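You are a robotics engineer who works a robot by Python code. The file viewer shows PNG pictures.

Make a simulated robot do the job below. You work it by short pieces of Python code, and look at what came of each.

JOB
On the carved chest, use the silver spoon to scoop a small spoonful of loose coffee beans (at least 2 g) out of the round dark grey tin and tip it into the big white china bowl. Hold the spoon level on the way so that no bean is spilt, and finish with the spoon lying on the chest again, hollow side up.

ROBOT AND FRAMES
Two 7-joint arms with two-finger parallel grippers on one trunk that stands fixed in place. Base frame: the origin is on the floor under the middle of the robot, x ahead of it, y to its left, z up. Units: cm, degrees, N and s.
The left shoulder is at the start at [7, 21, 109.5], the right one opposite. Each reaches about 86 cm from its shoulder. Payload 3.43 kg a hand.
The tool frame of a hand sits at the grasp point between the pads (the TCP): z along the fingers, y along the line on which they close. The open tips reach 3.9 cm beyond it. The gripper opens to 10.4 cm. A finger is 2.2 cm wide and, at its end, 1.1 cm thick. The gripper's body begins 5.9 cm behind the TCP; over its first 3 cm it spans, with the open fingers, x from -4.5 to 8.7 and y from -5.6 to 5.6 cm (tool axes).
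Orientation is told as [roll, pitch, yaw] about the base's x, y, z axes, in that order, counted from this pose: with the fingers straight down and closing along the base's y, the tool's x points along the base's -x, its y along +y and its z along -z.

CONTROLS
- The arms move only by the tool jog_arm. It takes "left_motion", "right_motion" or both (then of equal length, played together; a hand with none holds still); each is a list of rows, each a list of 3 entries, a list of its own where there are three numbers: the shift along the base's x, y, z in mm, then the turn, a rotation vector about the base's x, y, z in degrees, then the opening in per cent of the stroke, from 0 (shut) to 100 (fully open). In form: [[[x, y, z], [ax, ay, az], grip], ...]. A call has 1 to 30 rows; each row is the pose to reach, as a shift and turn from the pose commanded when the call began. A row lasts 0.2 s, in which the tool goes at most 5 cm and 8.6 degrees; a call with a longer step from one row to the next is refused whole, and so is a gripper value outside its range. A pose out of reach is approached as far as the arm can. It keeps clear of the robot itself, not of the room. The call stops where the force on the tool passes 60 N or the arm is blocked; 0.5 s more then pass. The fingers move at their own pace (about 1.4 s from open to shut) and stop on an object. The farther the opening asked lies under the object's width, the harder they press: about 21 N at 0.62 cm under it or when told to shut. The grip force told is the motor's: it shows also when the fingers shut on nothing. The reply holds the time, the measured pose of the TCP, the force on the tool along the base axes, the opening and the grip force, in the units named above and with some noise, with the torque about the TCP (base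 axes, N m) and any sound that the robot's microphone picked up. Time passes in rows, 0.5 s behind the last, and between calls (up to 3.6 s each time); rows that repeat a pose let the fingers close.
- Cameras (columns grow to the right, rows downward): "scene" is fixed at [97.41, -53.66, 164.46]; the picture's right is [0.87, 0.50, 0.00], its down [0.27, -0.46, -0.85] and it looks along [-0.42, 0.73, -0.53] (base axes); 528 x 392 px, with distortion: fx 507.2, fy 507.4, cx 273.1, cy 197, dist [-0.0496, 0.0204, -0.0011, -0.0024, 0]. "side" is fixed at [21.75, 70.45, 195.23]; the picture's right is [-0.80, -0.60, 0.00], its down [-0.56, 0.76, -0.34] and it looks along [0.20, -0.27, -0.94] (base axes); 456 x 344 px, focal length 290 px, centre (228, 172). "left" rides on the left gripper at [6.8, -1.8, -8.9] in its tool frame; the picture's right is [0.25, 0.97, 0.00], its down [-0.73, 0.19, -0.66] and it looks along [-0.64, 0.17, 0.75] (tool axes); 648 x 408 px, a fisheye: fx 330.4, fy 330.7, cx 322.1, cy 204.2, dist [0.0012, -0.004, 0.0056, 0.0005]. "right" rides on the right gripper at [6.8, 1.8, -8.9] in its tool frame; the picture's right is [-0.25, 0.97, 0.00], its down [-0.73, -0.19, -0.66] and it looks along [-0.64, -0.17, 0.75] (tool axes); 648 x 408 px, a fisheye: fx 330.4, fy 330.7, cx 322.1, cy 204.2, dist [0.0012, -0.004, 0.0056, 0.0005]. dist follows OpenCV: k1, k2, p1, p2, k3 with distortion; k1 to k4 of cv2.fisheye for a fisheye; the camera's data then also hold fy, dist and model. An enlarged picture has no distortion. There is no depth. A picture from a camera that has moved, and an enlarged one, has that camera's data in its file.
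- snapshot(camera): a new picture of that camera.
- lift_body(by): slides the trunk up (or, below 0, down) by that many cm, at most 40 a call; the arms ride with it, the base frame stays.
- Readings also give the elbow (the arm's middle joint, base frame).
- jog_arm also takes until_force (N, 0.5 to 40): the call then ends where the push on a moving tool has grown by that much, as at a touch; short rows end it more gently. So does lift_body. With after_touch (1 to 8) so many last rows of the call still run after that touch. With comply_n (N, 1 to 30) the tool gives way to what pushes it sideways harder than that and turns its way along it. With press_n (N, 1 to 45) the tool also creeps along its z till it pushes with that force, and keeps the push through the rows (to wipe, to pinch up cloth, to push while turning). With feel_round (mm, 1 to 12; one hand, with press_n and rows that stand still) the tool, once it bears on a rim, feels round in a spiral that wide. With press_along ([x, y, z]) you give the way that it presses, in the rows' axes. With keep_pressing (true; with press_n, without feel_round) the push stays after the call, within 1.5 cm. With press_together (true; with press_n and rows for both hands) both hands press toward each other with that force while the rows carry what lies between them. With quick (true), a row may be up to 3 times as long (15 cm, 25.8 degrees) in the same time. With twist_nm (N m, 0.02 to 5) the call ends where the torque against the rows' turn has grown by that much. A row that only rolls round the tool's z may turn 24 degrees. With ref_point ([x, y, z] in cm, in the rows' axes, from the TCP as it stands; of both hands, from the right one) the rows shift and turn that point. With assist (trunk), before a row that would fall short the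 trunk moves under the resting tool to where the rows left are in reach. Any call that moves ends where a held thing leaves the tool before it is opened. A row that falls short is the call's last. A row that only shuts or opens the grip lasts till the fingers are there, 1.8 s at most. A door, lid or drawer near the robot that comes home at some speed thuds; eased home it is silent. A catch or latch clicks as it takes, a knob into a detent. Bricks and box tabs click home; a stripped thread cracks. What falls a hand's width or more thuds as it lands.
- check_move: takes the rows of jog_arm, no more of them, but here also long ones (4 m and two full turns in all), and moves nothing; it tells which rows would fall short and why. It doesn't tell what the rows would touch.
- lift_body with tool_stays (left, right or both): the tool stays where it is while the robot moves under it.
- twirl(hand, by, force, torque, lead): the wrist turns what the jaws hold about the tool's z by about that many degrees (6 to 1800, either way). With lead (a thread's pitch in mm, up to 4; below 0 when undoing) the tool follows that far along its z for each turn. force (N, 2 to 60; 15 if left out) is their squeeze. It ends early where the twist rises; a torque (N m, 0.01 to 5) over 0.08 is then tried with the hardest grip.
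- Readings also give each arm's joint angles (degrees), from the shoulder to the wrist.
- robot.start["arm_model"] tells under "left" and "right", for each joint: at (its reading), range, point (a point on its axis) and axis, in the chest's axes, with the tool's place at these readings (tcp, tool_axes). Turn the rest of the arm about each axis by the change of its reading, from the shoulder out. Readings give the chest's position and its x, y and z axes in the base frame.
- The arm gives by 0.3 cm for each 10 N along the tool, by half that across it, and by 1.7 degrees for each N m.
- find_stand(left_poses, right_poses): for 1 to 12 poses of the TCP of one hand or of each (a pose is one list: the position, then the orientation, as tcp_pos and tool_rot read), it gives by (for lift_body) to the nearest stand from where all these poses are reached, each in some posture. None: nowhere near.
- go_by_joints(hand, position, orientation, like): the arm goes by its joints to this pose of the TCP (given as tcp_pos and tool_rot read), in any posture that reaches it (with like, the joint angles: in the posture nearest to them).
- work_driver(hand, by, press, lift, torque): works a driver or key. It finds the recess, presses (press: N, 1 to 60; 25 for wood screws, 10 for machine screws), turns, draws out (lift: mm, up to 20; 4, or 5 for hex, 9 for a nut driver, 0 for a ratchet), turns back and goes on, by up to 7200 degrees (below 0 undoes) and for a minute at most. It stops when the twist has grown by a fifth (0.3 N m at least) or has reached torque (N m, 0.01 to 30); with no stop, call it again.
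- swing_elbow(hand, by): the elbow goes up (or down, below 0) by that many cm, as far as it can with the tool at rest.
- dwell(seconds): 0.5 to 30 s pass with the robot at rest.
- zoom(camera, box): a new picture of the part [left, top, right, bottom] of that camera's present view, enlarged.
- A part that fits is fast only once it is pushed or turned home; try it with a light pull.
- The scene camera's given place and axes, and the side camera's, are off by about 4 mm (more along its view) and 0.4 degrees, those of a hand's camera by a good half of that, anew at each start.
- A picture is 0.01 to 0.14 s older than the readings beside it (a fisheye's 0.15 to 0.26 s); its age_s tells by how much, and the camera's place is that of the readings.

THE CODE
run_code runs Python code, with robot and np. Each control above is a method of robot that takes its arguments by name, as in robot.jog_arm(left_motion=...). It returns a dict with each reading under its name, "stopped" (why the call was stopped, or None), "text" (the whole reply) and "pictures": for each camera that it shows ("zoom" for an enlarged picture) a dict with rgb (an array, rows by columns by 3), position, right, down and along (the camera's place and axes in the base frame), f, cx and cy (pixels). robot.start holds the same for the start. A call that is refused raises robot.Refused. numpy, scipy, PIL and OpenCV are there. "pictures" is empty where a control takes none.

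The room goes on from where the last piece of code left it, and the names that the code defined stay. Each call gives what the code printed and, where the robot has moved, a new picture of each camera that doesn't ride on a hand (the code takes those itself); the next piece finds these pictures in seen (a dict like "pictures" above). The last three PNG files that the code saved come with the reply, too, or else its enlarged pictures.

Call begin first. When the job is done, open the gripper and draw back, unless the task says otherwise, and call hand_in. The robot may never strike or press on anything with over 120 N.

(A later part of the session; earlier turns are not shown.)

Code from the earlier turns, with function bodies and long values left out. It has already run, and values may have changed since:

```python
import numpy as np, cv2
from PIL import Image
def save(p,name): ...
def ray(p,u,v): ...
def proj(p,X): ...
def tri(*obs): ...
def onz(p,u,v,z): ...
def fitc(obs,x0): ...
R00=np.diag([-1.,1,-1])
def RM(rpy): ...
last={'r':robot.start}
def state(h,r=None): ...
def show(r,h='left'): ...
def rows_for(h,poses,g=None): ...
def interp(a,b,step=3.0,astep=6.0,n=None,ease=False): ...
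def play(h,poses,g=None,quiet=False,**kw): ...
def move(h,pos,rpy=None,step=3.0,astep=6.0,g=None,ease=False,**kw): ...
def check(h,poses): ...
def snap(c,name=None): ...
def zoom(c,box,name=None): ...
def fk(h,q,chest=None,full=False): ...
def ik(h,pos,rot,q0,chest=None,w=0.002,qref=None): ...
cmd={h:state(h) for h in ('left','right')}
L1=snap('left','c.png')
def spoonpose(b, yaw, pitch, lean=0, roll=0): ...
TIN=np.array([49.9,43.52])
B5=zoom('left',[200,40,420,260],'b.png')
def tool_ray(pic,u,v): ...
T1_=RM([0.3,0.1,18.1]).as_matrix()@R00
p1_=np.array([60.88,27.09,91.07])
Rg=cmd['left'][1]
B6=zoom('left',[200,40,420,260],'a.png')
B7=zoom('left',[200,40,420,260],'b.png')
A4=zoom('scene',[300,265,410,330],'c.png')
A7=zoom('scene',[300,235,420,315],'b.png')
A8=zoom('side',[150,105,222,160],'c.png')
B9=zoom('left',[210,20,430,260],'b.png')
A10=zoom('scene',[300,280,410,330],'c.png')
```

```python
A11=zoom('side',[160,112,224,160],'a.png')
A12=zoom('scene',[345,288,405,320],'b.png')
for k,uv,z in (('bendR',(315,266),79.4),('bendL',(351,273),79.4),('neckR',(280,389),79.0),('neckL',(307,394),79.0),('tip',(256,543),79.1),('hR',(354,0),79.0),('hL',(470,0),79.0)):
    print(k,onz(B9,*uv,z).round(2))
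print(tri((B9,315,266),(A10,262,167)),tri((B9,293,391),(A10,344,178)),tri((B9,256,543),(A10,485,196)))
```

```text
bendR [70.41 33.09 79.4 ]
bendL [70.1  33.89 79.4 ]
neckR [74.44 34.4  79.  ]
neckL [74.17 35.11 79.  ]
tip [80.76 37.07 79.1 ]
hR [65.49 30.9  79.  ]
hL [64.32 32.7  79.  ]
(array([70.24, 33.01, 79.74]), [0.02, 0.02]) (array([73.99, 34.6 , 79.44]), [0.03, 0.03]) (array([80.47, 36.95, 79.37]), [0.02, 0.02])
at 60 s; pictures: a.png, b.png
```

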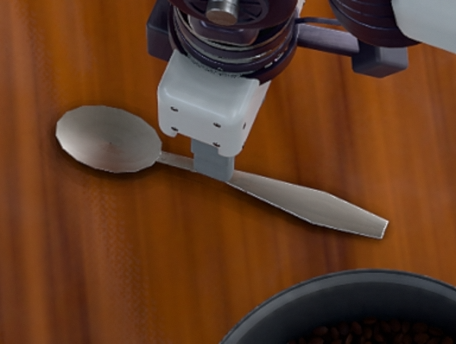

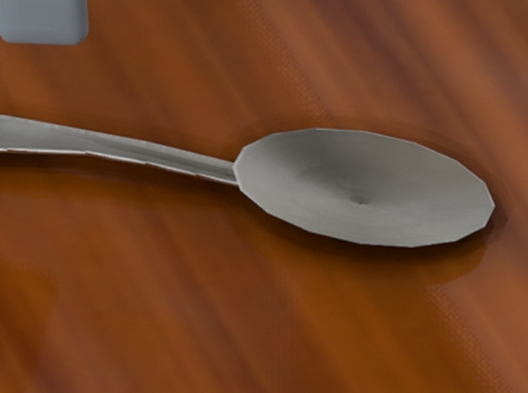

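```python
r=robot.lift_body(by=-6,tool_stays='left');last['r']=r;show(r);cmd['right']=state('right')
move('left',[71.25,33.7,85],[0,-8,18.5],step=1.2,g=28)
r=move('left',[71.25,33.7,81.35],step=0.25,until_force=4)
last['r']=robot.dwell(seconds=0.5);show(last['r'])
B10=zoom('left',[220,80,420,280],'a.png')
A13=zoom('scene',[330,270,410,325],'b.png')
```

```text
t 61.4 pos [68.4, 32.68, 88.01] rot [0.0, -8.1, 17.7] F [-0.3, -0.2, 0.2] T [0.0, 0.0, 0.01] open 4.09 gf 0.0 q [52.0, 6.2, 2.9, 45.5, 25.6, -89.6, -14.3] elb [36.64, 24.64, 106.5] stop None
t 62.9 pos [71.23, 33.82, 85.1] rot [-0.2, -8.1, 18.5] F [0.9, -0.5, 0.2] T [0.02, -0.04, 0.02] open 2.91 gf 0.1 q [66.2, 9.1, 5.8, 10.8, 7.1, -69.0, 0.8] elb [40.41, 27.17, 114.46] stop None
left hand out of reach, approached as far as the arm can: row 4 (row 4: the arm is stretched; short by 0.4 cm and 0.0 degrees)
OFF clock: 64.0
left_tcp_pos: [71.07, 33.57, 84.34]
left_tool_rot: [-0.3, -8.2, 18.5]
left_force: [-0.3, 0.4, -0.8]
left_wrist_torque: [0.0, -0.03, -0.02]
left_opening: 2.91
left_grip_force: 0.0
left_joint angles: [64.7, 9.8, 3.9, 12.5, 0.9, -69.3, 7.1]
left_elbow: [40.09, 27.01, 113.34]
left hand out of reach, approached as far as the arm can: row 4 (row 4: the arm is stretched; short by 0.3 cm and 0.0 degrees)
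right_tcp_pos: [44.67, 0.32, 141.39]
right_tool_rot: [-0.1, 0.0, 0.0]
right_force: [0.5, 0.3, 0.2]
right_wrist_torque: [0.03, -0.01, -0.01]
right_opening: 10.4
right_grip_force: 0.1
right_joint angles: [163.2, -14.3, -145.4, 67.0, -58.9, 91.8, 158.1]
right_elbow: [19.12, -10.54, 157.41]
left joints allow a turn about the tool's z of: [190.0, -170.0]
trunk travel left (down, up): [-75.2, 18.8]
chest position: [0.42, 0.17, 126.05]
chest axes: [[1.0, 0.0, -0.0043], [0.0, 1.0, -0.0014], [0.0043, 0.0014, 1.0]]
t 64.0 pos [71.07, 33.57, 84.34] rot [-0.3, -8.2, 18.5] F [-0.3, 0.4, -0.8] T [0.0, -0.03, -0.02] open 2.91 gf 0.0 q [64.7, 9.8, 3.9, 12.5, 0.9, -69.3, 7.1] elb [40.09, 27.01, 113.34] stop None
left hand out of reach, approached as far as the arm can: row 4 (row 4: the arm is stretched; short by 0.3 cm and 0.0 degrees)
t 64.5 pos [71.08, 33.56, 84.34] rot [-0.2, -8.0, 18.5] F [0.0, 0.3, 0.4] T [-0.02, 0.02, 0.03] open 2.91 gf 0.1 q [64.8, 9.8, 4.0, 12.3, 0.9, -69.2, 7.1] elb [39.77, 27.08, 113.36] stop None
at 64 s; pictures: scene, side, a.png, b.png
```

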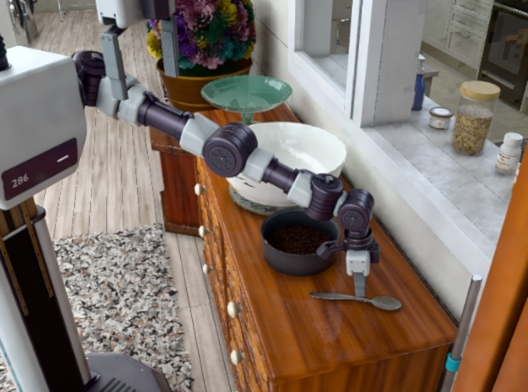

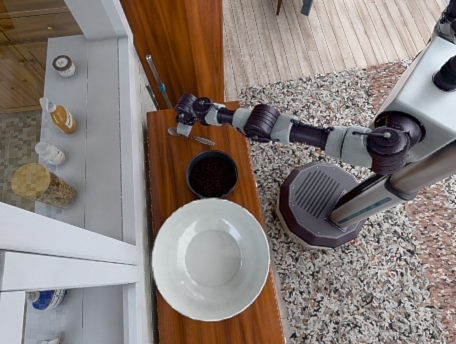

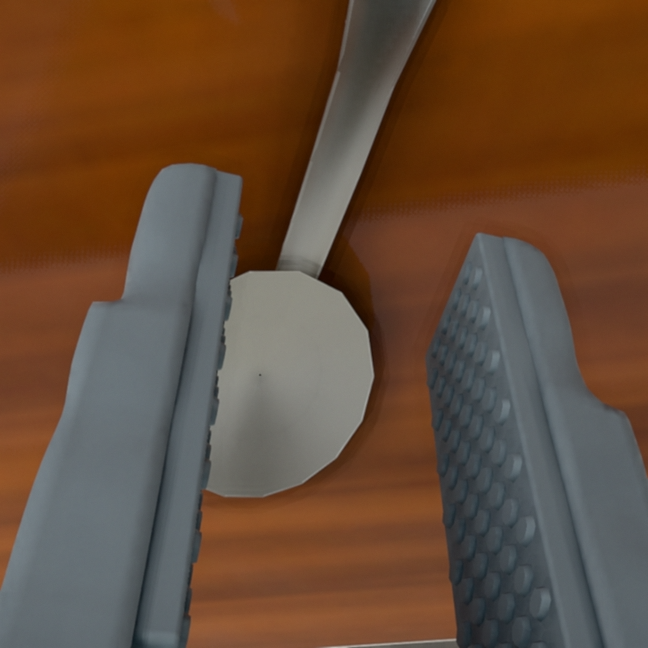

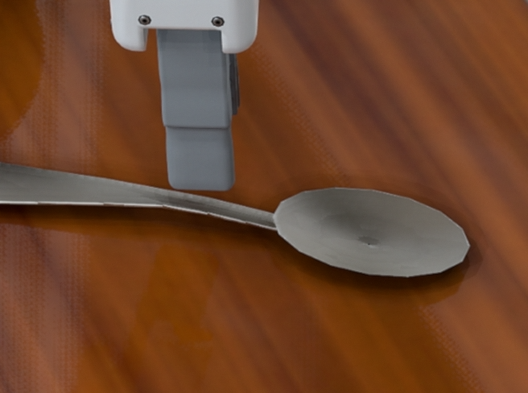

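```python
r=robot.lift_body(by=-10,tool_stays='left');last['r']=r;show(r);cmd['right']=state('right')
r=robot.dwell(seconds=0.5);last['r']=r;cmd['left']=state('left');show(r)
check('left',[([71.25,33.7,81.2],[0,-8,18.5])])
move('left',[71.25,33.7,84],[0,-8,18.5],step=0.3)
r=move('left',[71.25,33.7,81.45],step=0.25,until_force=4)
last['r']=robot.dwell(seconds=0.5);show(last['r'])
B10=zoom('left',[220,80,420,280],'a.png')
A13=zoom('scene',[330,270,410,325],'b.png')
```

```text
t 66.8 pos [70.87, 33.6, 84.42] rot [-0.2, -8.0, 18.5] F [0.0, 0.0, 0.1] T [0.04, 0.0, 0.0] open 2.91 gf 0.1 q [58.7, 9.7, 5.0, 43.8, -1.0, -94.8, 8.6] elb [38.53, 27.25, 100.27] stop None
t 67.3 pos [70.88, 33.61, 84.43] rot [-0.3, -8.0, 18.6] F [0.8, -0.5, -0.3] T [0.0, 0.0, 0.01] open 2.91 gf 0.1 q [58.7, 9.7, 5.0, 43.8, -1.0, -94.8, 8.6] elb [38.53, 27.25, 100.27] stop None
every row is in reach
t 68.1 pos [71.27, 33.61, 83.99] rot [0.3, -8.3, 18.4] F [0.6, 0.9, -1.1] T [0.0, -0.02, 0.02] open 2.91 gf 0.0 q [59.6, 9.8, 4.0, 40.9, -0.8, -92.6, 8.8] elb [38.69, 27.23, 100.89] stop None
t 70.7 pos [71.28, 33.63, 81.39] rot [0.3, -8.3, 18.4] F [0.8, -0.2, -0.2] T [-0.01, 0.02, 0.03] open 2.91 gf 0.0 q [59.0, 9.7, 4.1, 37.4, -0.8, -88.5, 8.8] elb [38.33, 27.0, 100.69] stop None
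t 71.2 pos [71.28, 33.63, 81.39] rot [0.3, -8.3, 18.4] F [0.1, 0.3, 0.2] T [-0.01, 0.0, 0.0] open 2.91 gf 0.1 q [59.0, 9.7, 4.1, 37.4, -0.8, -88.5, 8.8] elb [38.33, 27.0, 100.69] stop None
at 71 s; pictures: scene, side, a.png, b.png
```

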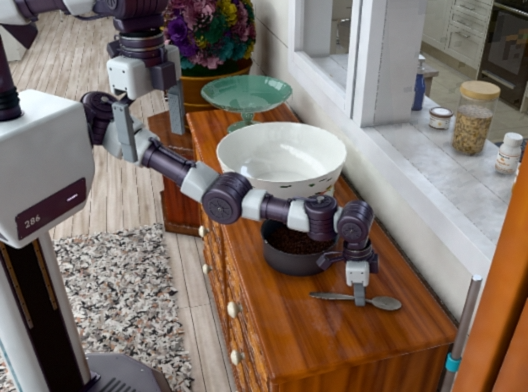

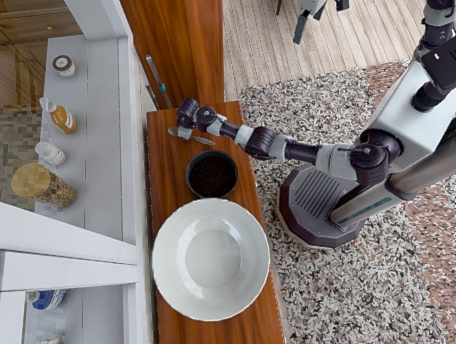

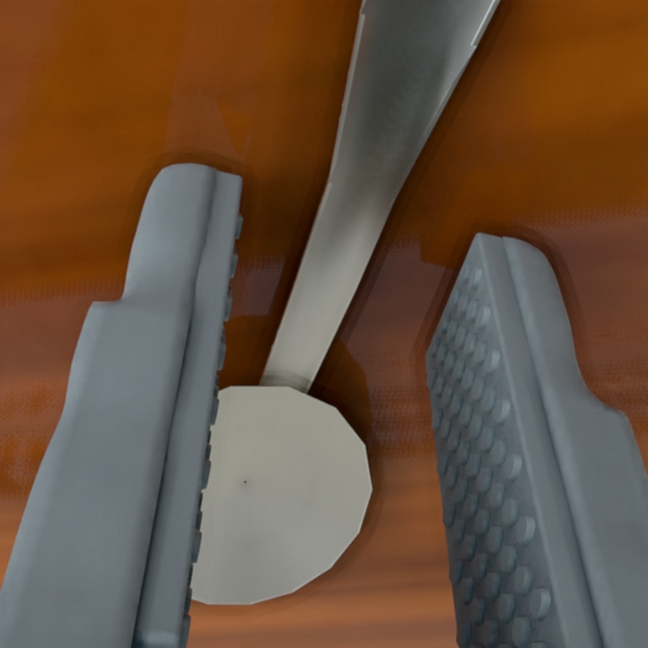

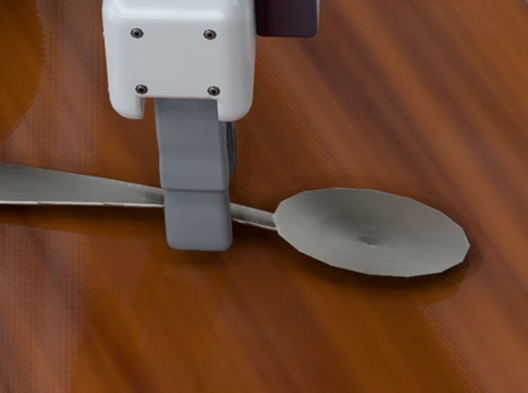

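```python
move('left',[71.35,33.76,81.4],step=0.2)
for g in (18,12):
    play('left',[cmd['left']]*2,g=g,quiet=True)
play('left',[cmd['left']]*5,g=0)
pg,Rg_m=state('left');cmd_grasp=cmd['left']
Bg=zoom('left',[220,20,420,280],'a.png')
Ag=zoom('scene',[300,265,410,330],'b.png')
move('left',[71.35,33.76,84.5],step=0.3)
last['r']=robot.dwell(seconds=2);show(last['r'])
Bh=zoom('left',[220,20,420,280])
Ah=zoom('scene',[300,265,410,330],'c.png')
Image.fromarray(np.hstack([Bg['rgb'],Bh['rgb']])).save('a.png')
```

```text
t 71.9 pos [71.37, 33.73, 81.45] rot [0.3, -8.3, 18.4] F [-0.1, 0.1, -0.5] T [0.02, 0.01, -0.01] open 2.91 gf 0.1 q [59.4, 9.8, 4.0, 36.6, -0.8, -88.0, 8.8] elb [38.76, 27.25, 100.63] stop None
t 75.7 pos [71.28, 33.7, 81.51] rot [0.2, -8.0, 18.5] F [0.1, 0.0, -0.2] T [0.02, -0.02, 0.0] open 0.0 gf 19.2 q [59.6, 9.8, 4.2, 36.1, -0.8, -88.0, 8.7] elb [38.7, 27.13, 100.88] stop None
t 78.2 pos [71.18, 33.79, 84.5] rot [0.2, -8.1, 18.5] F [-1.0, -0.3, 0.3] T [0.0, 0.0, -0.02] open 0.0 gf 18.8 q [60.1, 9.9, 4.2, 41.0, -0.8, -93.3, 8.7] elb [38.84, 27.02, 101.01] stop None
t 80.2 pos [71.18, 33.8, 84.48] rot [0.2, -8.1, 18.5] F [0.7, 0.4, -0.7] T [0.01, -0.01, 0.0] open 0.0 gf 19.2 q [60.1, 9.9, 4.2, 41.0, -0.8, -93.3, 8.7] elb [39.01, 27.22, 101.19] stop None
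at 80 s; pictures: scene, side, b.png, c.png, a.png
```

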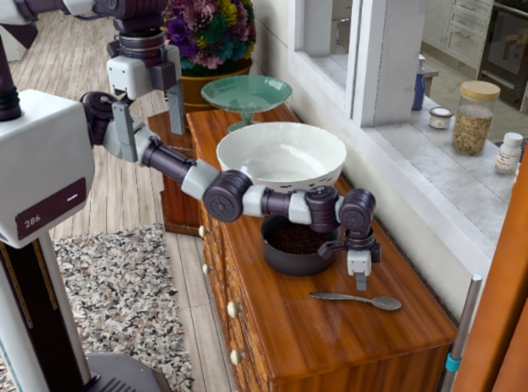

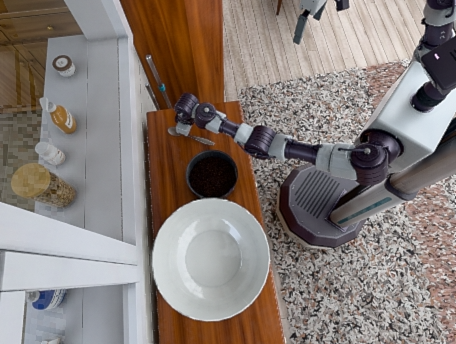

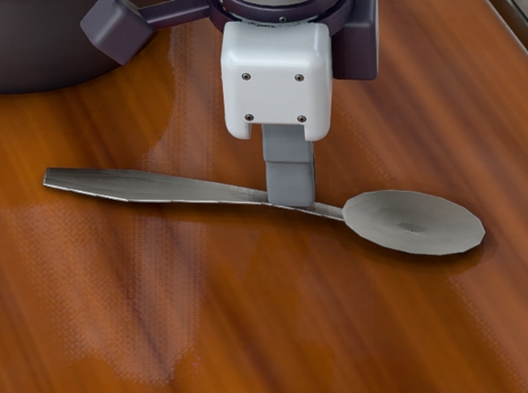

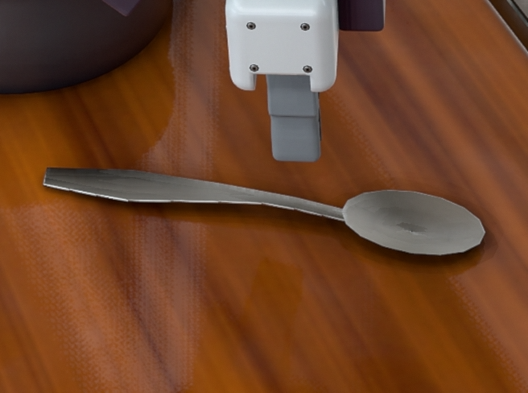

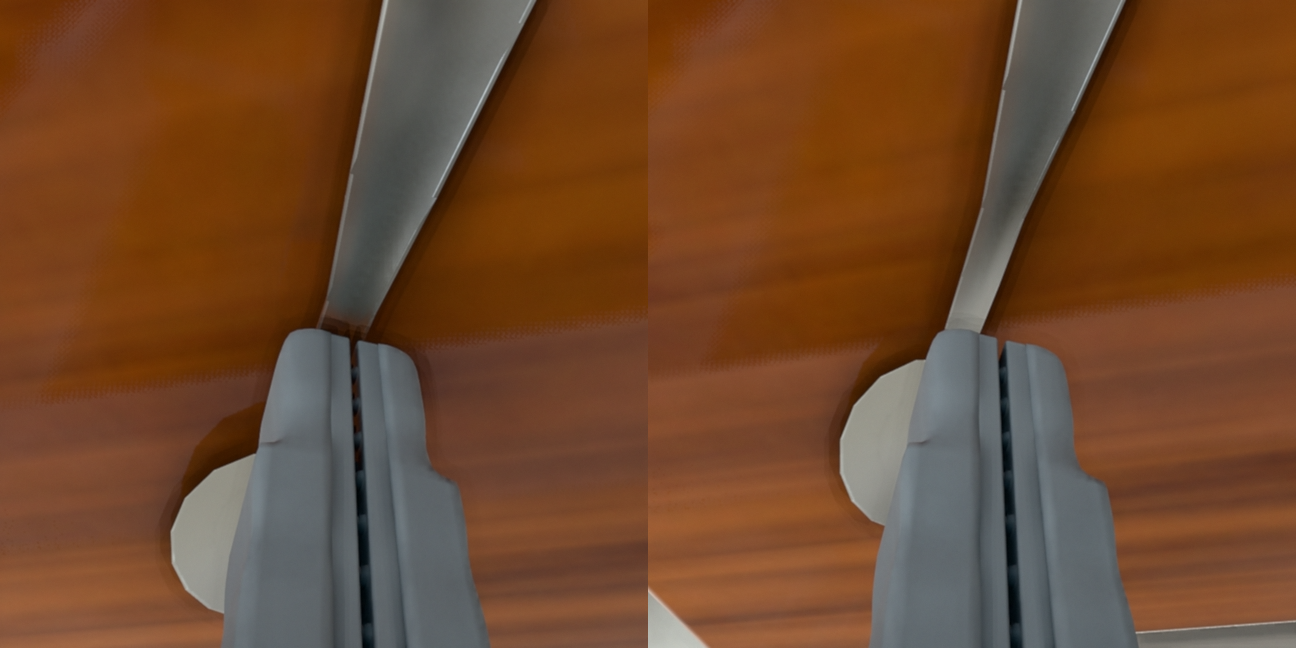

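```python
cam_o=np.array([6.8,-1.8,-8.9])
CA=np.array([[0.2512,0.9679,0],[-0.7308,0.19,-0.656],[-0.635,0.165,0.755]])
def tray(pic,u,v):
    o,d=ray(pic,u,v);c=np.array([d@pic['right'],d@pic['down'],d@pic['along']]);return c@CA
for op,pic,uvR,uvF,uvL in ((10.4,L1,(441,152),(423,186),(208,96)),(4.69,B5,(541,344),(492,447),(228,268)),(2.91,B10,(477,233),(425,360),(242,177)),(2.79,B6,(486,341),(441,445),(291,294)),(1.99,B7,(457,341),(414,445),(321,307)),(0,Bg,(359,342),None,(350,339))):
    out=[]
    for uv,x in ((uvR,1.1),(uvF,-1.1),(uvL,1.1)):
        if uv is None: continue
        d=tray(pic,*uv);out.append((cam_o+d*(x-cam_o[0])/d[0]).round(2))
    print(op,*out)
```

```text
10.4 [1.1  5.03 2.89] [-1.1   5.26  3.27] [ 1.1  -5.    3.07]
4.69 [1.1  2.38 1.95] [-1.1   2.47  2.25] [ 1.1  -2.24  2.03]
2.91 [1.1  1.54 1.67] [-1.1   1.6   1.86] [ 1.1  -1.41  1.7 ]
2.79 [1.1  1.49 1.66] [-1.1   1.56  2.01] [ 1.1  -1.34  1.71]
1.99 [1.1  1.04 1.47] [-1.1   1.1   1.86] [ 1.1  -0.91  1.54]
0 [1.1  0.16 1.13] [1.1  0.01 1.16]
at 80 s; pictures: none, as the robot has not moved
```

```python
play('left',[cmd['left']]*3,g=17)
move('left',[71.4,33.74,82.0],step=0.5)
Rg=cmd['left'][1]
for z in (81.4,81.0,80.8,80.7,80.6,80.5,80.4,80.3):
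    r=play('left',[(np.array([71.4,33.74,z]),Rg)]*4,quiet=True)
    print(z,r['left_tcp_pos'],r['left_force'],r['left_wrist_torque'],r['left_opening'])
    if abs(r['left_force'][2])>1.5: break
B10=zoom('left',[220,80,420,280],'a.png')
A13=zoom('scene',[330,270,410,325],'b.png')
```

```text
t 81.2 pos [71.13, 33.79, 84.52] rot [0.2, -8.2, 18.4] F [0.2, 0.3, 0.3] T [-0.01, 0.02, -0.02] open 1.79 gf 0.0 q [59.8, 9.8, 4.2, 41.6, -0.8, -93.6, 8.7] elb [38.68, 27.3, 100.98] stop None
t 82.8 pos [71.32, 33.55, 82.0] rot [0.2, -8.2, 18.4] F [0.0, 0.1, -0.7] T [-0.02, 0.02, 0.02] open 1.79 gf 0.1 q [59.3, 9.7, 4.2, 37.8, -0.7, -89.3, 8.7] elb [38.57, 26.96, 100.52] stop None
81.4 [71.34, 33.48, 81.44] [0.2, -0.3, 0.3] [0.04, 0.0, 0.0] 1.79
81.0 [71.32, 33.55, 80.97] [-0.1, 0.1, -0.5] [0.0, 0.02, -0.04] 1.79
80.8 [71.28, 33.54, 80.8] [-0.1, -0.6, -0.2] [0.01, 0.0, -0.03] 1.79
80.7 [71.33, 33.66, 80.78] [0.2, -0.3, 0.0] [-0.02, 0.0, 0.0] 1.79
80.6 [71.37, 33.58, 80.46] [0.2, 0.2, -0.4] [-0.01, 0.0, -0.02] 1.79
80.5 [71.38, 33.58, 80.44] [0.0, -0.2, 0.6] [-0.01, 0.02, -0.01] 1.79
80.4 [71.38, 33.57, 80.43] [-0.6, 0.3, 2.7] [-0.02, 0.02, 0.03] 1.78
at 89 s; pictures: scene, side, a.png, b.png
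```

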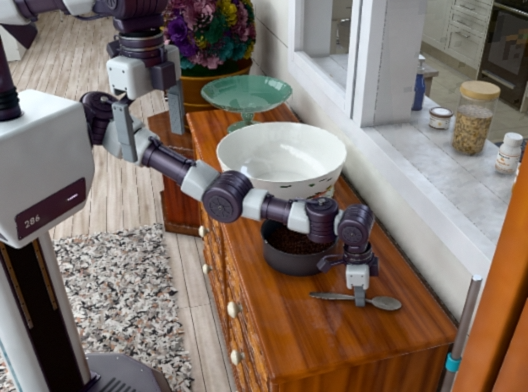

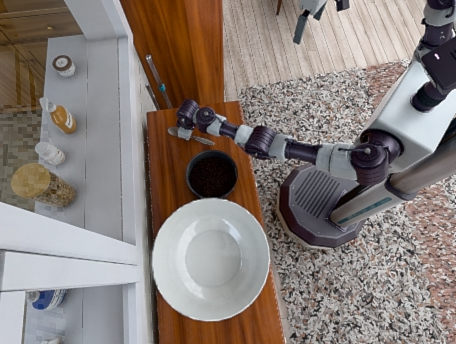

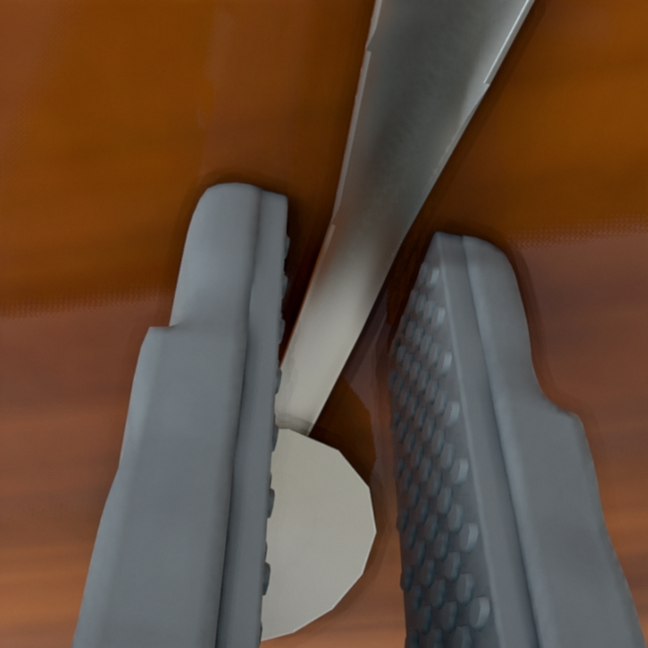

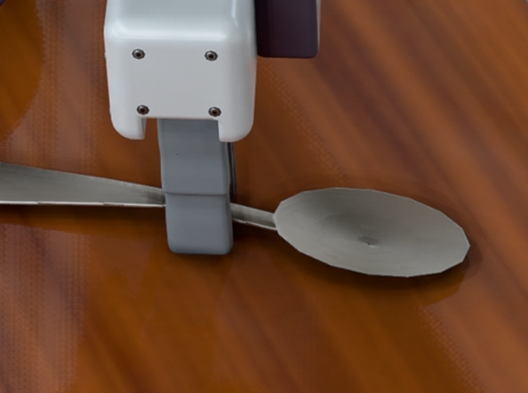

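```python
move('left',[71.4,33.74,80.9],step=0.25,quiet=True)
move('left',[71.6,33.8,80.9],[0,-3,18.5],astep=1.5)
Rg=cmd['left'][1]
for z in (80.6,80.5,80.4,80.3,80.2,80.1):
    r=play('left',[(np.array([71.6,33.8,z]),Rg)]*4,quiet=True)
    print(z,r['left_tcp_pos'],r['left_force'],r['left_wrist_torque'],r['left_opening'])
    if abs(r['left_force'][2])>1.5: break
play('left',[cmd['left']]*2,g=12)
play('left',[cmd['left']]*5,g=0)
pg,Rg_m=state('left');cmd_grasp=cmd['left']
Bg=zoom('left',[220,20,420,280])
Ag=zoom('scene',[300,265,410,330],'b.png')
move('left',[71.6,33.8,83.5],step=0.3)
last['r']=robot.dwell(seconds=2);show(last['r'])
Bh=zoom('left',[220,20,420,280])
Ah=zoom('scene',[300,265,410,330],'c.png')
Image.fromarray(np.hstack([Bg['rgb'],Bh['rgb']])).save('a.png')
```

```text
t 91.3 pos [71.61, 33.76, 80.79] rot [0.0, -4.2, 18.3] F [-0.1, -0.1, 0.1] T [0.01, 0.02, 0.01] open 1.79 gf 0.0 q [70.3, 10.3, 3.2, 13.8, 0.8, -80.0, 6.8] elb [41.0, 27.26, 106.78] stop None
80.6 [71.49, 33.73, 80.66] [-0.2, -0.4, -0.3] [0.01, -0.02, -0.01] 1.79
80.5 [71.44, 33.81, 80.57] [0.6, 0.4, -0.3] [-0.02, 0.03, 0.03] 1.79
80.4 [71.42, 33.76, 80.47] [-0.3, 0.8, 1.3] [0.03, 0.01, 0.01] 1.79
80.3 [71.41, 33.76, 80.47] [1.0, -0.7, 2.6] [0.05, 0.0, -0.01] 1.78
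t 96.9 pos [71.31, 33.72, 80.3] rot [0.0, -4.1, 18.4] F [-1.1, 0.0, 2.1] T [-0.01, 0.07, -0.03] open 1.26 gf 0.5 q [68.6, 10.4, 3.4, 16.3, -0.4, -80.9, 8.0] elb [40.62, 27.49, 105.86] stop None
t 98.2 pos [71.41, 33.63, 80.39] rot [-0.1, -4.2, 18.4] F [-0.6, -0.5, 1.2] T [-0.01, 0.05, -0.02] open 1.26 gf 18.5 q [69.5, 10.4, 3.2, 14.3, -0.3, -79.8, 7.9] elb [40.49, 27.39, 106.07] stop None
t 101.0 pos [71.37, 33.75, 83.48] rot [0.1, -4.1, 18.4] F [0.3, 0.2, -1.5] T [0.02, 0.01, -0.01] open 1.26 gf 18.4 q [66.3, 10.3, 3.9, 27.2, -0.4, -89.6, 7.9] elb [40.18, 27.38, 104.56] stop None
t 103.0 pos [71.37, 33.72, 83.51] rot [0.1, -4.1, 18.4] F [0.1, 0.0, -1.7] T [0.03, 0.02, 0.04] open 1.26 gf 18.4 q [66.3, 10.3, 3.9, 27.4, -0.4, -89.7, 7.9] elb [40.18, 27.38, 104.56] stop None
at 103 s; pictures: scene, side, b.png, c.png, a.png
```

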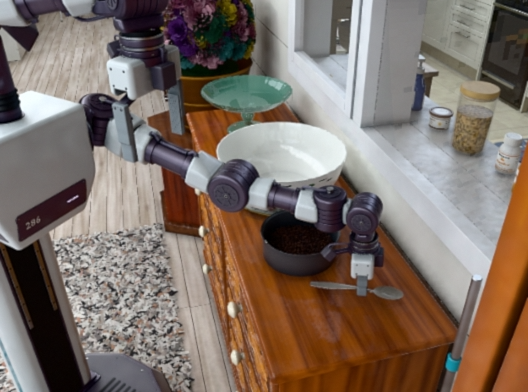

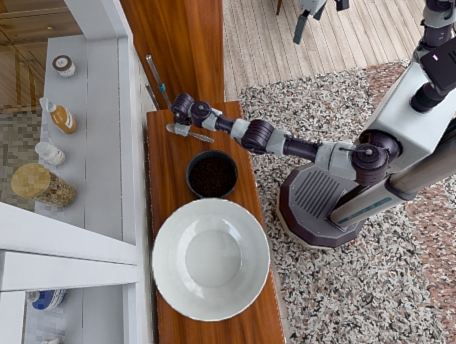

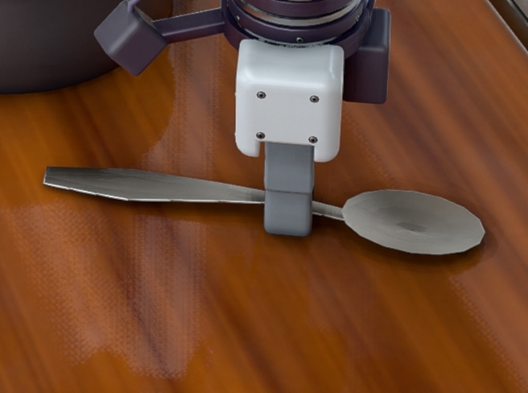

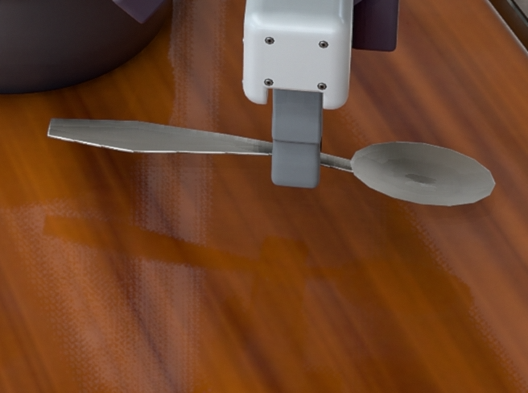

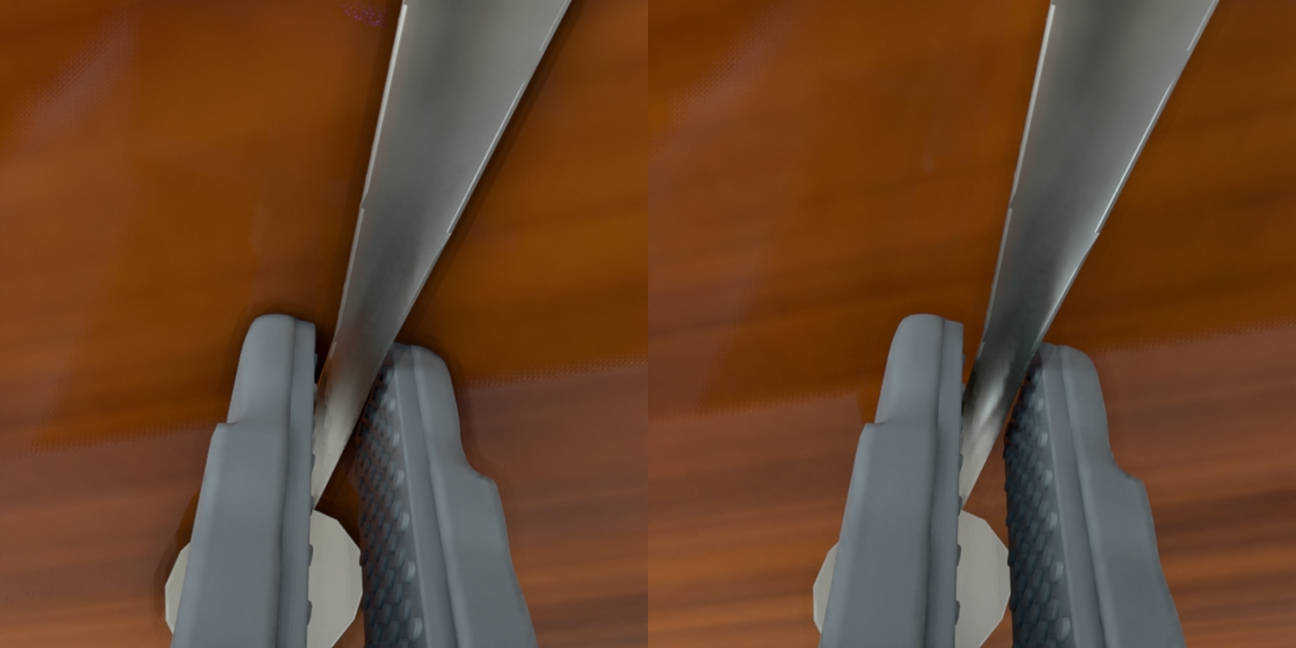

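```python
YAW0=18.5
Rs0=RM([0,0,YAW0]);tip0=np.array([80.55,36.85,79.1])
tcp_in_S=Rs0.inv().apply(pg-tip0);Rrel=Rs0.inv()*Rg_m
print(tcp_in_S,Rrel.as_euler('xyz',degrees=True))
def tp(tip,yaw,pitch,roll=0):
    Rs=RM([roll,pitch,yaw]);return np.array(tip,float)+Rs.apply(tcp_in_S),Rs*Rrel
def bp(b,yaw,pitch,roll=0):
    Rs=RM([roll,pitch,yaw]);return tp(np.array(b,float)+Rs.apply([3.4,0,0]),yaw,pitch,roll)
def spoon_now(pts):
    p,R=state('left');Rs=R*Rrel.inv();return p+Rs.apply(np.array(pts,float)-tcp_in_S)
def hd(y): return np.array([np.cos(np.radians(y)),np.sin(np.radians(y))])
move('left',[69,33,90],step=1)
r=robot.lift_body(by=12);last['r']=r;show(r);cmd['left']=state('left')
move('left',[60,31,98],step=1.5)
r=robot.lift_body(by=15,tool_stays='left');last['r']=r;print(r['text'])
r=robot.dwell(seconds=0.5);last['r']=r;cmd={h:state(h) for h in cmd}
for yaw in (80,95,110,125):
    d=hd(yaw)
    ks=[tp([*(TIN+3*d),92],yaw,0),tp([*(TIN-1*d),82],yaw,44),tp([*(TIN+3*d),79.3],yaw,34),tp([*(TIN+9*d),79.3],yaw,24),tp([*(TIN+9*d),87.5],yaw,0),tp([*(TIN+5*d),97],yaw,0),bp([34,63,97],135,0),bp([27,69,97],140,0),bp([25,70,85],145,0),bp([28,68,84],165,35),bp([31,66,84],165,68)]
    print(yaw,end=' ');check('left',ks)
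```

```text
[-9.6893992  -0.15343761  1.29      ] [-0.1 -4.2 -0.1]
t 105.0 pos [68.76, 32.91, 90.01] rot [0.1, -4.1, 18.4] F [-0.3, 0.3, -1.6] T [-0.01, -0.03, 0.02] open 1.26 gf 18.4 q [59.9, 9.5, 4.8, 53.3, -0.2, -109.3, 8.0] elb [38.61, 26.96, 100.62] stop None
t 107.1 pos [68.75, 32.84, 101.87] rot [0.1, -4.1, 18.4] F [-0.4, -0.5, -0.9] T [0.04, -0.01, 0.02] open 1.26 gf 18.1 q [59.6, 9.6, 3.5, 53.5, 3.6, -109.3, 5.0] elb [38.87, 27.25, 112.77] stop None
OFF clock: 108.3
left_tcp_pos: [64.63, 31.82, 99.89]
left_tool_rot: [0.0, -4.3, 18.4]
left_force: [0.4, 0.3, -0.8]
left_wrist_torque: [0.02, 0.01, 0.01]
left_opening: 1.26
left_grip_force: 17.9
left_joint angles: [50.1, 9.0, 4.1, 69.3, 4.5, -115.5, 5.0]
left_elbow: [35.97, 26.87, 107.44]
left hand out of reach, approached as far as the arm can: row 4 (row 4: joint 6 at its end (1 is at the shoulder); short by 1.0 cm and 0.0 degrees)
right_tcp_pos: [44.59, 0.35, 143.37]
right_tool_rot: [-0.1, 0.1, 0.1]
right_force: [0.3, 0.1, 0.9]
right_wrist_torque: [-0.02, -0.02, 0.05]
right_opening: 10.4
right_grip_force: 0.1
right_joint angles: [163.0, -14.2, -145.2, 67.1, -58.9, 91.6, 158.3]
right_elbow: [19.07, -10.71, 159.32]
left joints allow a turn about the tool's z of: [20.0, -170.0]
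trunk travel left (down, up): [-77.2, 16.8]
chest position: [0.48, 0.18, 128.01]
chest axes: [[1.0, 0.0, -0.0042], [0.0, 1.0, -0.0014], [0.0042, 0.0014, 1.0]]
t 108.3 pos [64.63, 31.82, 99.89] rot [0.0, -4.3, 18.4] F [0.4, 0.3, -0.8] T [0.02, 0.01, 0.01] open 1.26 gf 17.9 q [50.1, 9.0, 4.1, 69.3, 4.5, -115.5, 5.0] elb [35.97, 26.87, 107.44] stop None
left hand out of reach, approached as far as the arm can: row 4 (row 4: joint 6 at its end (1 is at the shoulder); short by 1.0 cm and 0.0 degrees)
clock: 111.2
left_tcp_pos: [64.6, 32.01, 99.91]
left_tool_rot: [0.0, -4.6, 18.4]
left_force: [0.5, 1.2, -1.3]
left_wrist_torque: [-0.02, -0.01, 0.01]
left_opening: 1.26
left_grip_force: 18.4
left_joint angles: [42.8, 7.2, 6.1, 54.0, 5.4, -92.4, 3.7]
left_elbow: [33.08, 26.05, 118.94]
right_tcp_pos: [44.69, 0.34, 158.16]
right_tool_rot: [-0.2, 0.2, 0.1]
right_force: [0.2, -0.7, -0.2]
right_wrist_torque: [0.02, 0.02, -0.02]
right_opening: 10.4
right_grip_force: 0.1
right_joint angles: [163.0, -14.2, -145.0, 67.2, -59.5, 91.4, 157.9]
right_elbow: [19.36, -10.8, 174.29]
trunk travel left (down, up): [-92.2, 1.8]
chest position: [0.64, 0.18, 143.06]
chest axes: [[1.0, 0.0, -0.0041], [0.0, 1.0, -0.0014], [0.0041, 0.0014, 1.0]]
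80 left hand would fall short: row 4, 11 (row 4: the arm is stretched; short by 2.7 cm and 5.0 degrees; the last pose is in reach with the trunk moved by -10.0 cm; with assist the robot looks for a place from which the rows are in reach)
95 left hand would fall short: row 11 (row 11: the arm is stretched; short by 0.2 cm and 4.0 degrees; the last pose is in reach with the trunk moved by -10.0 cm; with assist the robot looks for a place from which the rows are in reach)
110 left hand would fall short: row 11 (row 11: the arm is stretched; short by 0.2 cm and 4.0 degrees; the last pose is in reach with the trunk moved by -10.0 cm; with assist the robot looks for a place from which the rows are in reach)
125 left hand would fall short: row 11 (row 11: the arm is stretched; short by 0.2 cm and 4.0 degrees; the last pose is in reach with the trunk moved by -10.0 cm; with assist the robot looks for a place from which the rows are in reach)
at 112 s; pictures: scene, side
```

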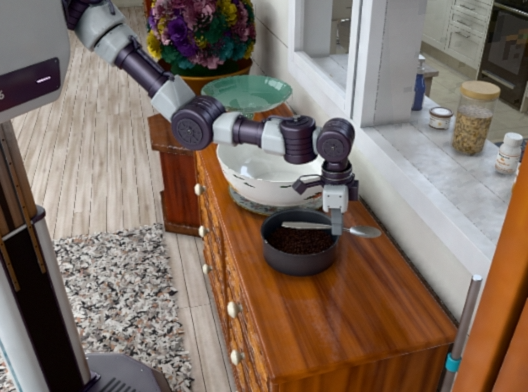

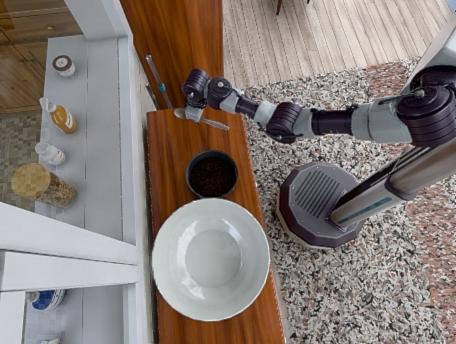

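```python
YS=100;d=hd(YS)
k=tp([*(TIN+1*d),94],YS,3)
check('left',[k])
play('left',interp(cmd['left'],k,2,5,ease=True))
last['r']=robot.dwell(seconds=0.5)
L3=snap('left');Image.fromarray(L3['rgb']).resize((1296,816),Image.LANCZOS).save('a.png')
A14=zoom('scene',[250,180,360,285],'b.png')
A15=zoom('side',[170,125,260,205],'c.png')
print(spoon_now([[0,0,0],[-21.9,0,-0.5]]))
print(proj(A14,spoon_now([[0,0,0],[-21.9,0,-0.5]])),proj(A15,spoon_now([[0,0,0],[-21.9,0,-0.5]])))
```

```text
every row is in reach
t 117.9 pos [51.62, 35.13, 95.81] rot [0.3, -1.3, 99.9] F [0.4, 1.2, -0.8] T [-0.03, 0.0, 0.0] open 1.26 gf 18.2 q [24.0, 12.3, -2.6, 77.1, 45.2, -105.6, 53.1] elb [23.82, 28.55, 112.2] stop None
[[49.77702674 44.58770128 94.01559782]
 [53.66020434 23.03862225 94.66222351]]
[[253.23569513  84.55297431]
 [146.65654546 264.56251743]] [[202.20922094 186.91004547]
 [313.31095827 -17.19837781]]
at 118 s; pictures: scene, side, a.png, b.png, c.png
```

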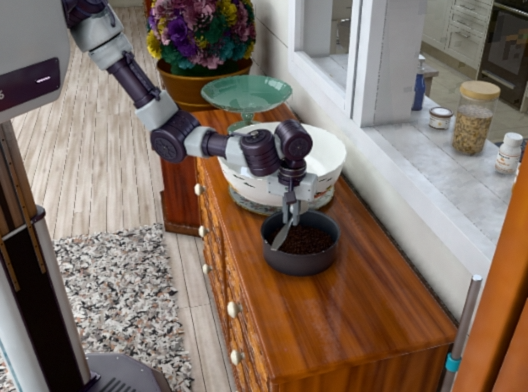

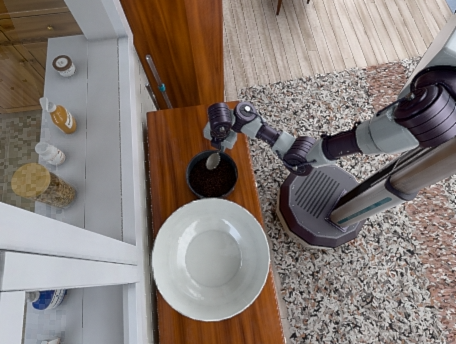

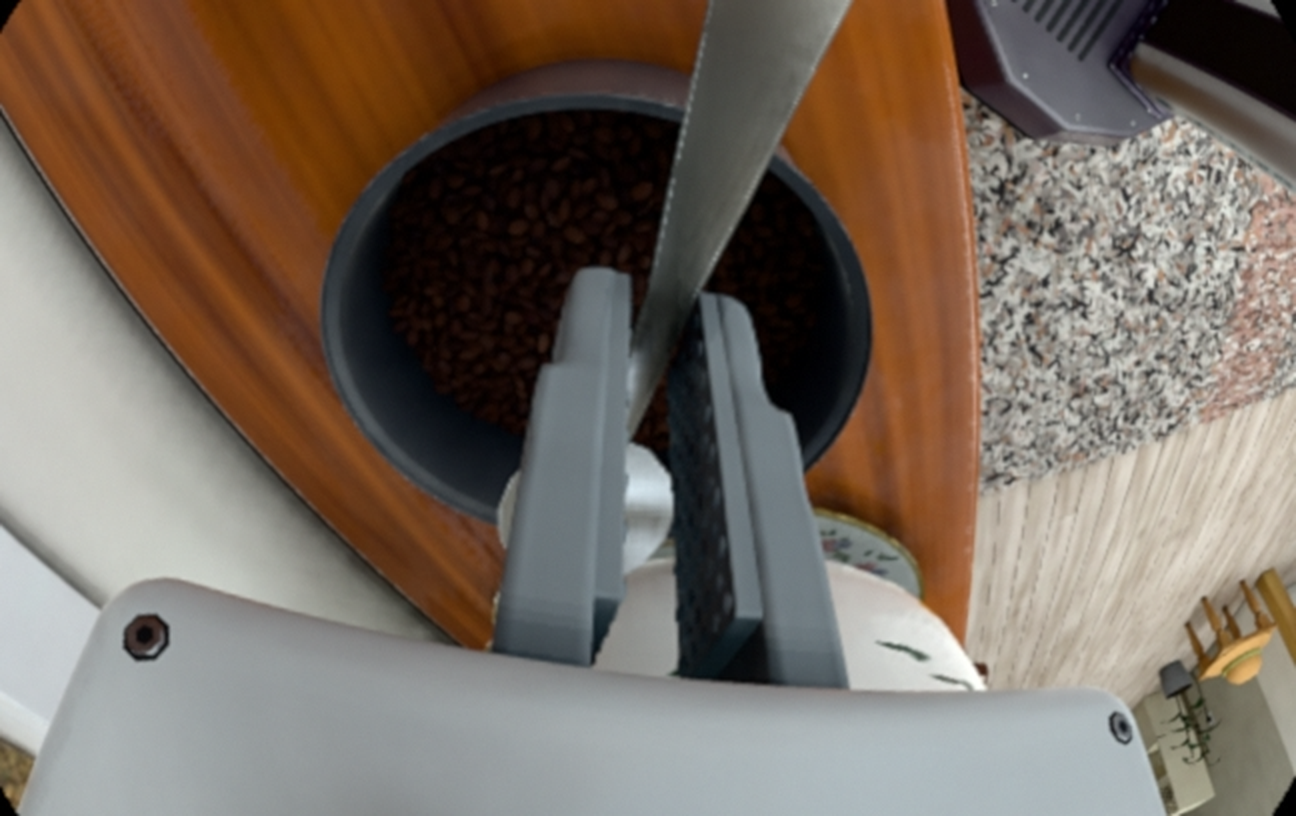

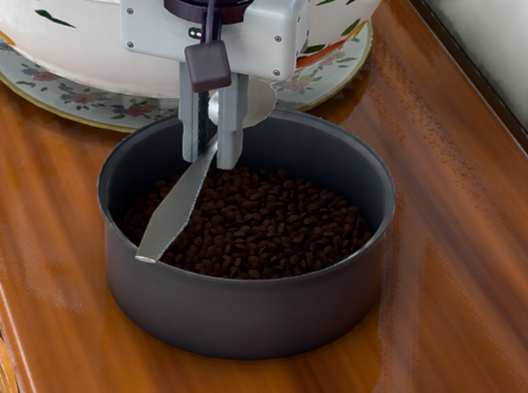

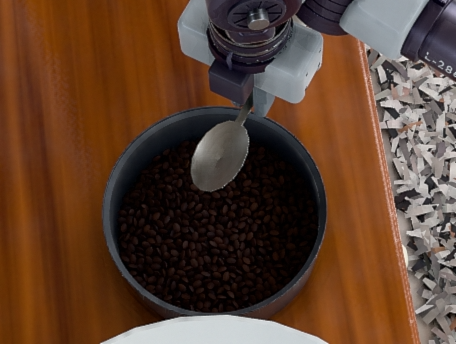

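```python
l3=[(u/2-0.25,v/2-0.25) for u,v in [(321,315),(600,94),(872,330),(400,150),(400,465),(490,521),(810,468),(820,195),(500,104),(345,225),(345,400)]]
a14=[(97,190),(396,200),(130,134),(340,127),(250,284),(340,268),(120,238)]
a15=[(102,208),(328,212),(215,106),(135,135),(298,138),(130,281),(305,272)]
print(fitc([(L3,l3),(A14,a14),(A15,a15)],[50,43,86,10]))
print(fitc([(L3,l3),(A14,a14)],[50,43,86,10])[0],fitc([(L3,l3),(A15,a15)],[50,43,86,10])[0],fitc([(A14,a14),(A15,a15)],[50,43,86,10])[0])
for u,v in [(385,270),(400,335),(440,395),(520,435),(815,330),(820,280)]:
    print([round(float(np.linalg.norm(onz(L3,u/2,v/2,z)[:2]-TIN)),1) for z in (79.5,80,80.5,81,82)])
print()
for u,v in [(230,168),(290,177),(160,184),(355,208)]:
    print([round(float(np.linalg.norm(onz(A14,u,v,z)[:2]-TIN)),1) for z in (79.5,80,80.5,81,82)])
```

```text
(array([49.98, 43.44, 85.83, 10.46]), array([ 0.08,  0.02, -0.12,  0.2 , -0.28, -0.19, -0.18, -0.04,  0.07,
       -0.  , -0.04, -0.05,  0.12,  0.29,  0.4 , -0.05,  0.1 , -0.16,
       -0.11,  0.17, -0.23,  0.02,  0.02, -0.14,  0.08]))
[50.04 43.43 85.85 10.46] [50.   43.4  85.67 10.46] [49.93 43.5  85.92 10.51]
[10.1, 9.9, 9.7, 9.6, 9.3]
[10.4, 10.1, 9.8, 9.5, 9.0]
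[10.9, 10.4, 10.0, 9.6, 8.8]
[10.4, 9.9, 9.4, 8.9, 8.0]
[10.2, 10.0, 9.7, 9.5, 9.2]
[9.8, 9.6, 9.5, 9.4, 9.2]

[11.5, 10.8, 10.1, 9.4, 8.0]
[11.1, 10.5, 9.8, 9.1, 7.8]
[11.1, 10.5, 9.9, 9.4, 8.4]
[10.8, 10.4, 9.9, 9.5, 8.8]
at 118 s; pictures: none, as the robot has not moved
```

```python
TIN=np.array([50.0,43.45]);ZR=85.85
und=np.array([[x,0,np.interp(x,[-21.9,-11,-7],[-1.05,-0.1,-0.5])] for x in np.linspace(-21.9,-7,150)])
def clear(s,z,th):
    W=RM([0,th,0]).apply(und)+[s,0,z]
    rim=np.array([[-10.5,ZR],[-10.2,ZR],[-9.9,ZR]])
    o=np.argsort(W[:,0]);zs=np.interp(rim[:,0],W[o,0],W[o,2])
    return (zs-ZR).min()
def thmin(s,z,m=0.45):
    for th in np.arange(-2,60,0.1):
        if clear(s,z,th)>=m: return th
for s,z in ((-2,81.5),(0,80),(1,79),(3,79),(6,79),(8.8,79),(8.8,80),(8.8,81),(8.8,82),(8.8,84),(8.8,86),(8.8,87.4)): print(s,z,round(thmin(s,z),1))
def sp(s,z,th): return tp([*(TIN+s*d),z],YS,th)
def spath(keys,step=0.3,astep=1.5):
    out=[]
    for a,b in zip(keys[:-1],keys[1:]):
        a=np.array(a,float);b=np.array(b,float)
        n=int(max(1,np.ceil(np.hypot(*(b-a)[:2])/step),np.ceil(abs(b[2]-a[2])/astep)))
        out+= [sp(*(a+(b-a)*t)) for t in np.arange(1,n+1)/n]
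    return out
check('left',[sp(0,88,25),sp(-2,82,38),sp(1,79,38),sp(5,79,30),sp(8.8,79,24),sp(8.8,83,13),sp(8.8,87.5,0)])
play('left',spath([(1,94,3),(0,88,25),(-2,82,38)],1.0,3))
last['r']=robot.dwell(seconds=0.5)
def look(tag=''):
    B=zoom('left',[200,110,400,310]);A=zoom('scene',[258,195,348,275]);C=zoom('side',[180,140,245,202])
    def br(x): return (255*(x/255.)**0.7).astype(np.uint8)
    Image.fromarray(br(B['rgb'])).save('a.png');Image.fromarray(br(A['rgb'])).save('b.png');Image.fromarray(br(C['rgb'])).save('c.png')
    pts=spoon_now([[0,0,0],[-21.9,0,-0.5]]);print(pts.round(2));print('scene',proj(A,pts).round().tolist(),'side',proj(C,pts).round().tolist())
    return B,A,C
V0=look()
```

```text
-2 81.5 33.0
0 80 33.3
1 79 35.1
3 79 31.2
6 79 26.9
8.8 79 23.9
8.8 80 21.2
8.8 81 18.3
8.8 82 15.4
8.8 84 9.4
8.8 86 3.4
8.8 87.4 -0.8
every row is in reach
t 121.9 pos [51.89, 34.54, 88.91] rot [-0.2, 33.7, 99.8] F [-0.1, 0.9, -0.8] T [-0.01, 0.04, -0.01] open 1.26 gf 18.2 q [37.9, 5.1, 50.8, 46.6, 31.2, -95.4, 26.8] elb [29.9, 26.29, 115.89] stop None
[[50.54 41.24 81.96]
 [53.57 23.92 95.02]]
scene [[237.0, 259.0], [128.0, 257.0]] side [[238.0, 175.0], [346.0, -98.0]]
at 122 s; pictures: scene, side, a.png, b.png, c.png
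```

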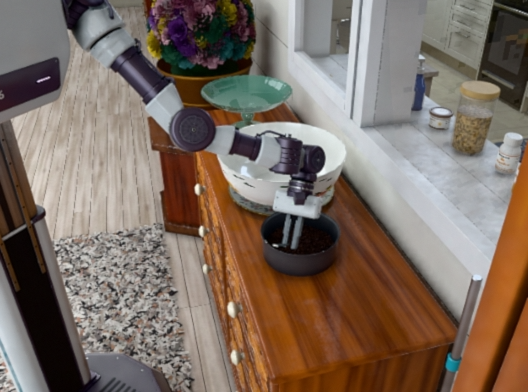

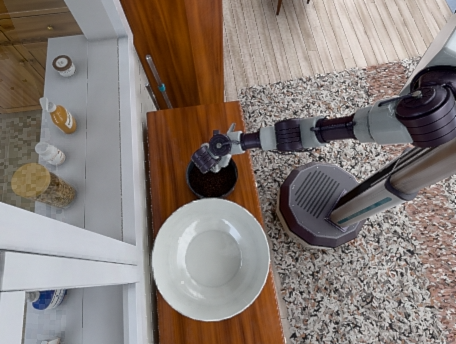

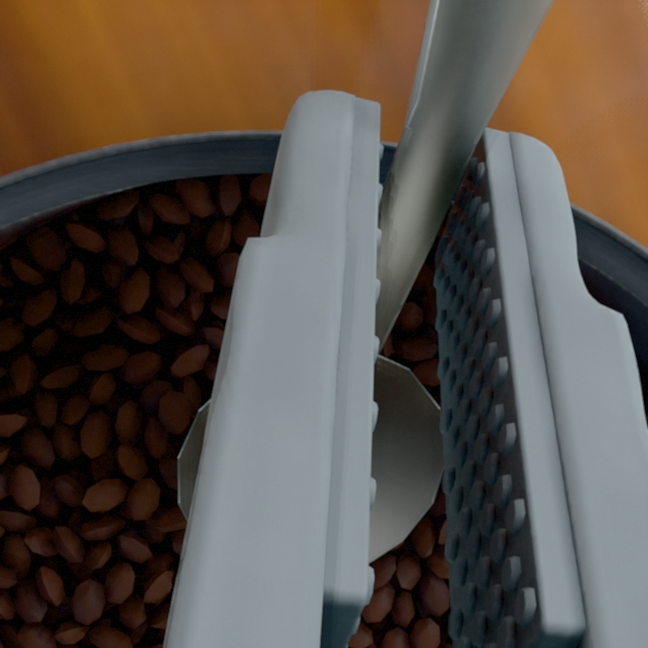

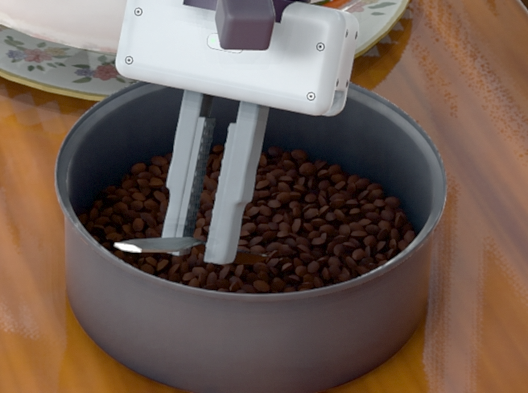

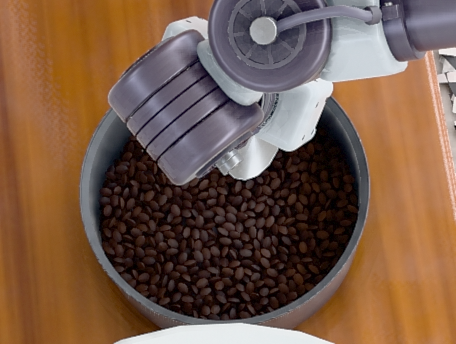

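```python
r=play('left',spath([(-2,82,38),(-0.8,80.5,37),(1.5,79.2,35)],0.22,1.0),until_force=4)
last['r']=robot.dwell(seconds=0.6);show(last['r'])
V1=look()
```

```text
t 127.2 pos [51.43, 37.99, 85.81] rot [-0.1, 31.0, 99.8] F [-0.4, -1.0, -0.4] T [0.07, 0.02, -0.04] open 1.26 gf 17.9 q [40.2, 11.4, 55.6, 32.0, 24.5, -84.6, 28.7] elb [30.48, 30.73, 117.67] stop None
t 127.9 pos [51.41, 37.97, 85.8] rot [-0.1, 31.0, 99.8] F [0.1, 1.0, 0.2] T [0.03, 0.0, 0.03] open 1.26 gf 18.3 q [40.2, 11.4, 55.6, 32.0, 24.4, -84.6, 28.7] elb [30.48, 30.73, 117.67] stop None
[[50.02 45.01 79.16]
 [53.15 27.1  91.38]]
scene [[259.0, 260.0], [153.0, 279.0]] side [[215.0, 229.0], [323.0, -39.0]]
at 128 s; pictures: scene, side, a.png, b.png, c.png
```

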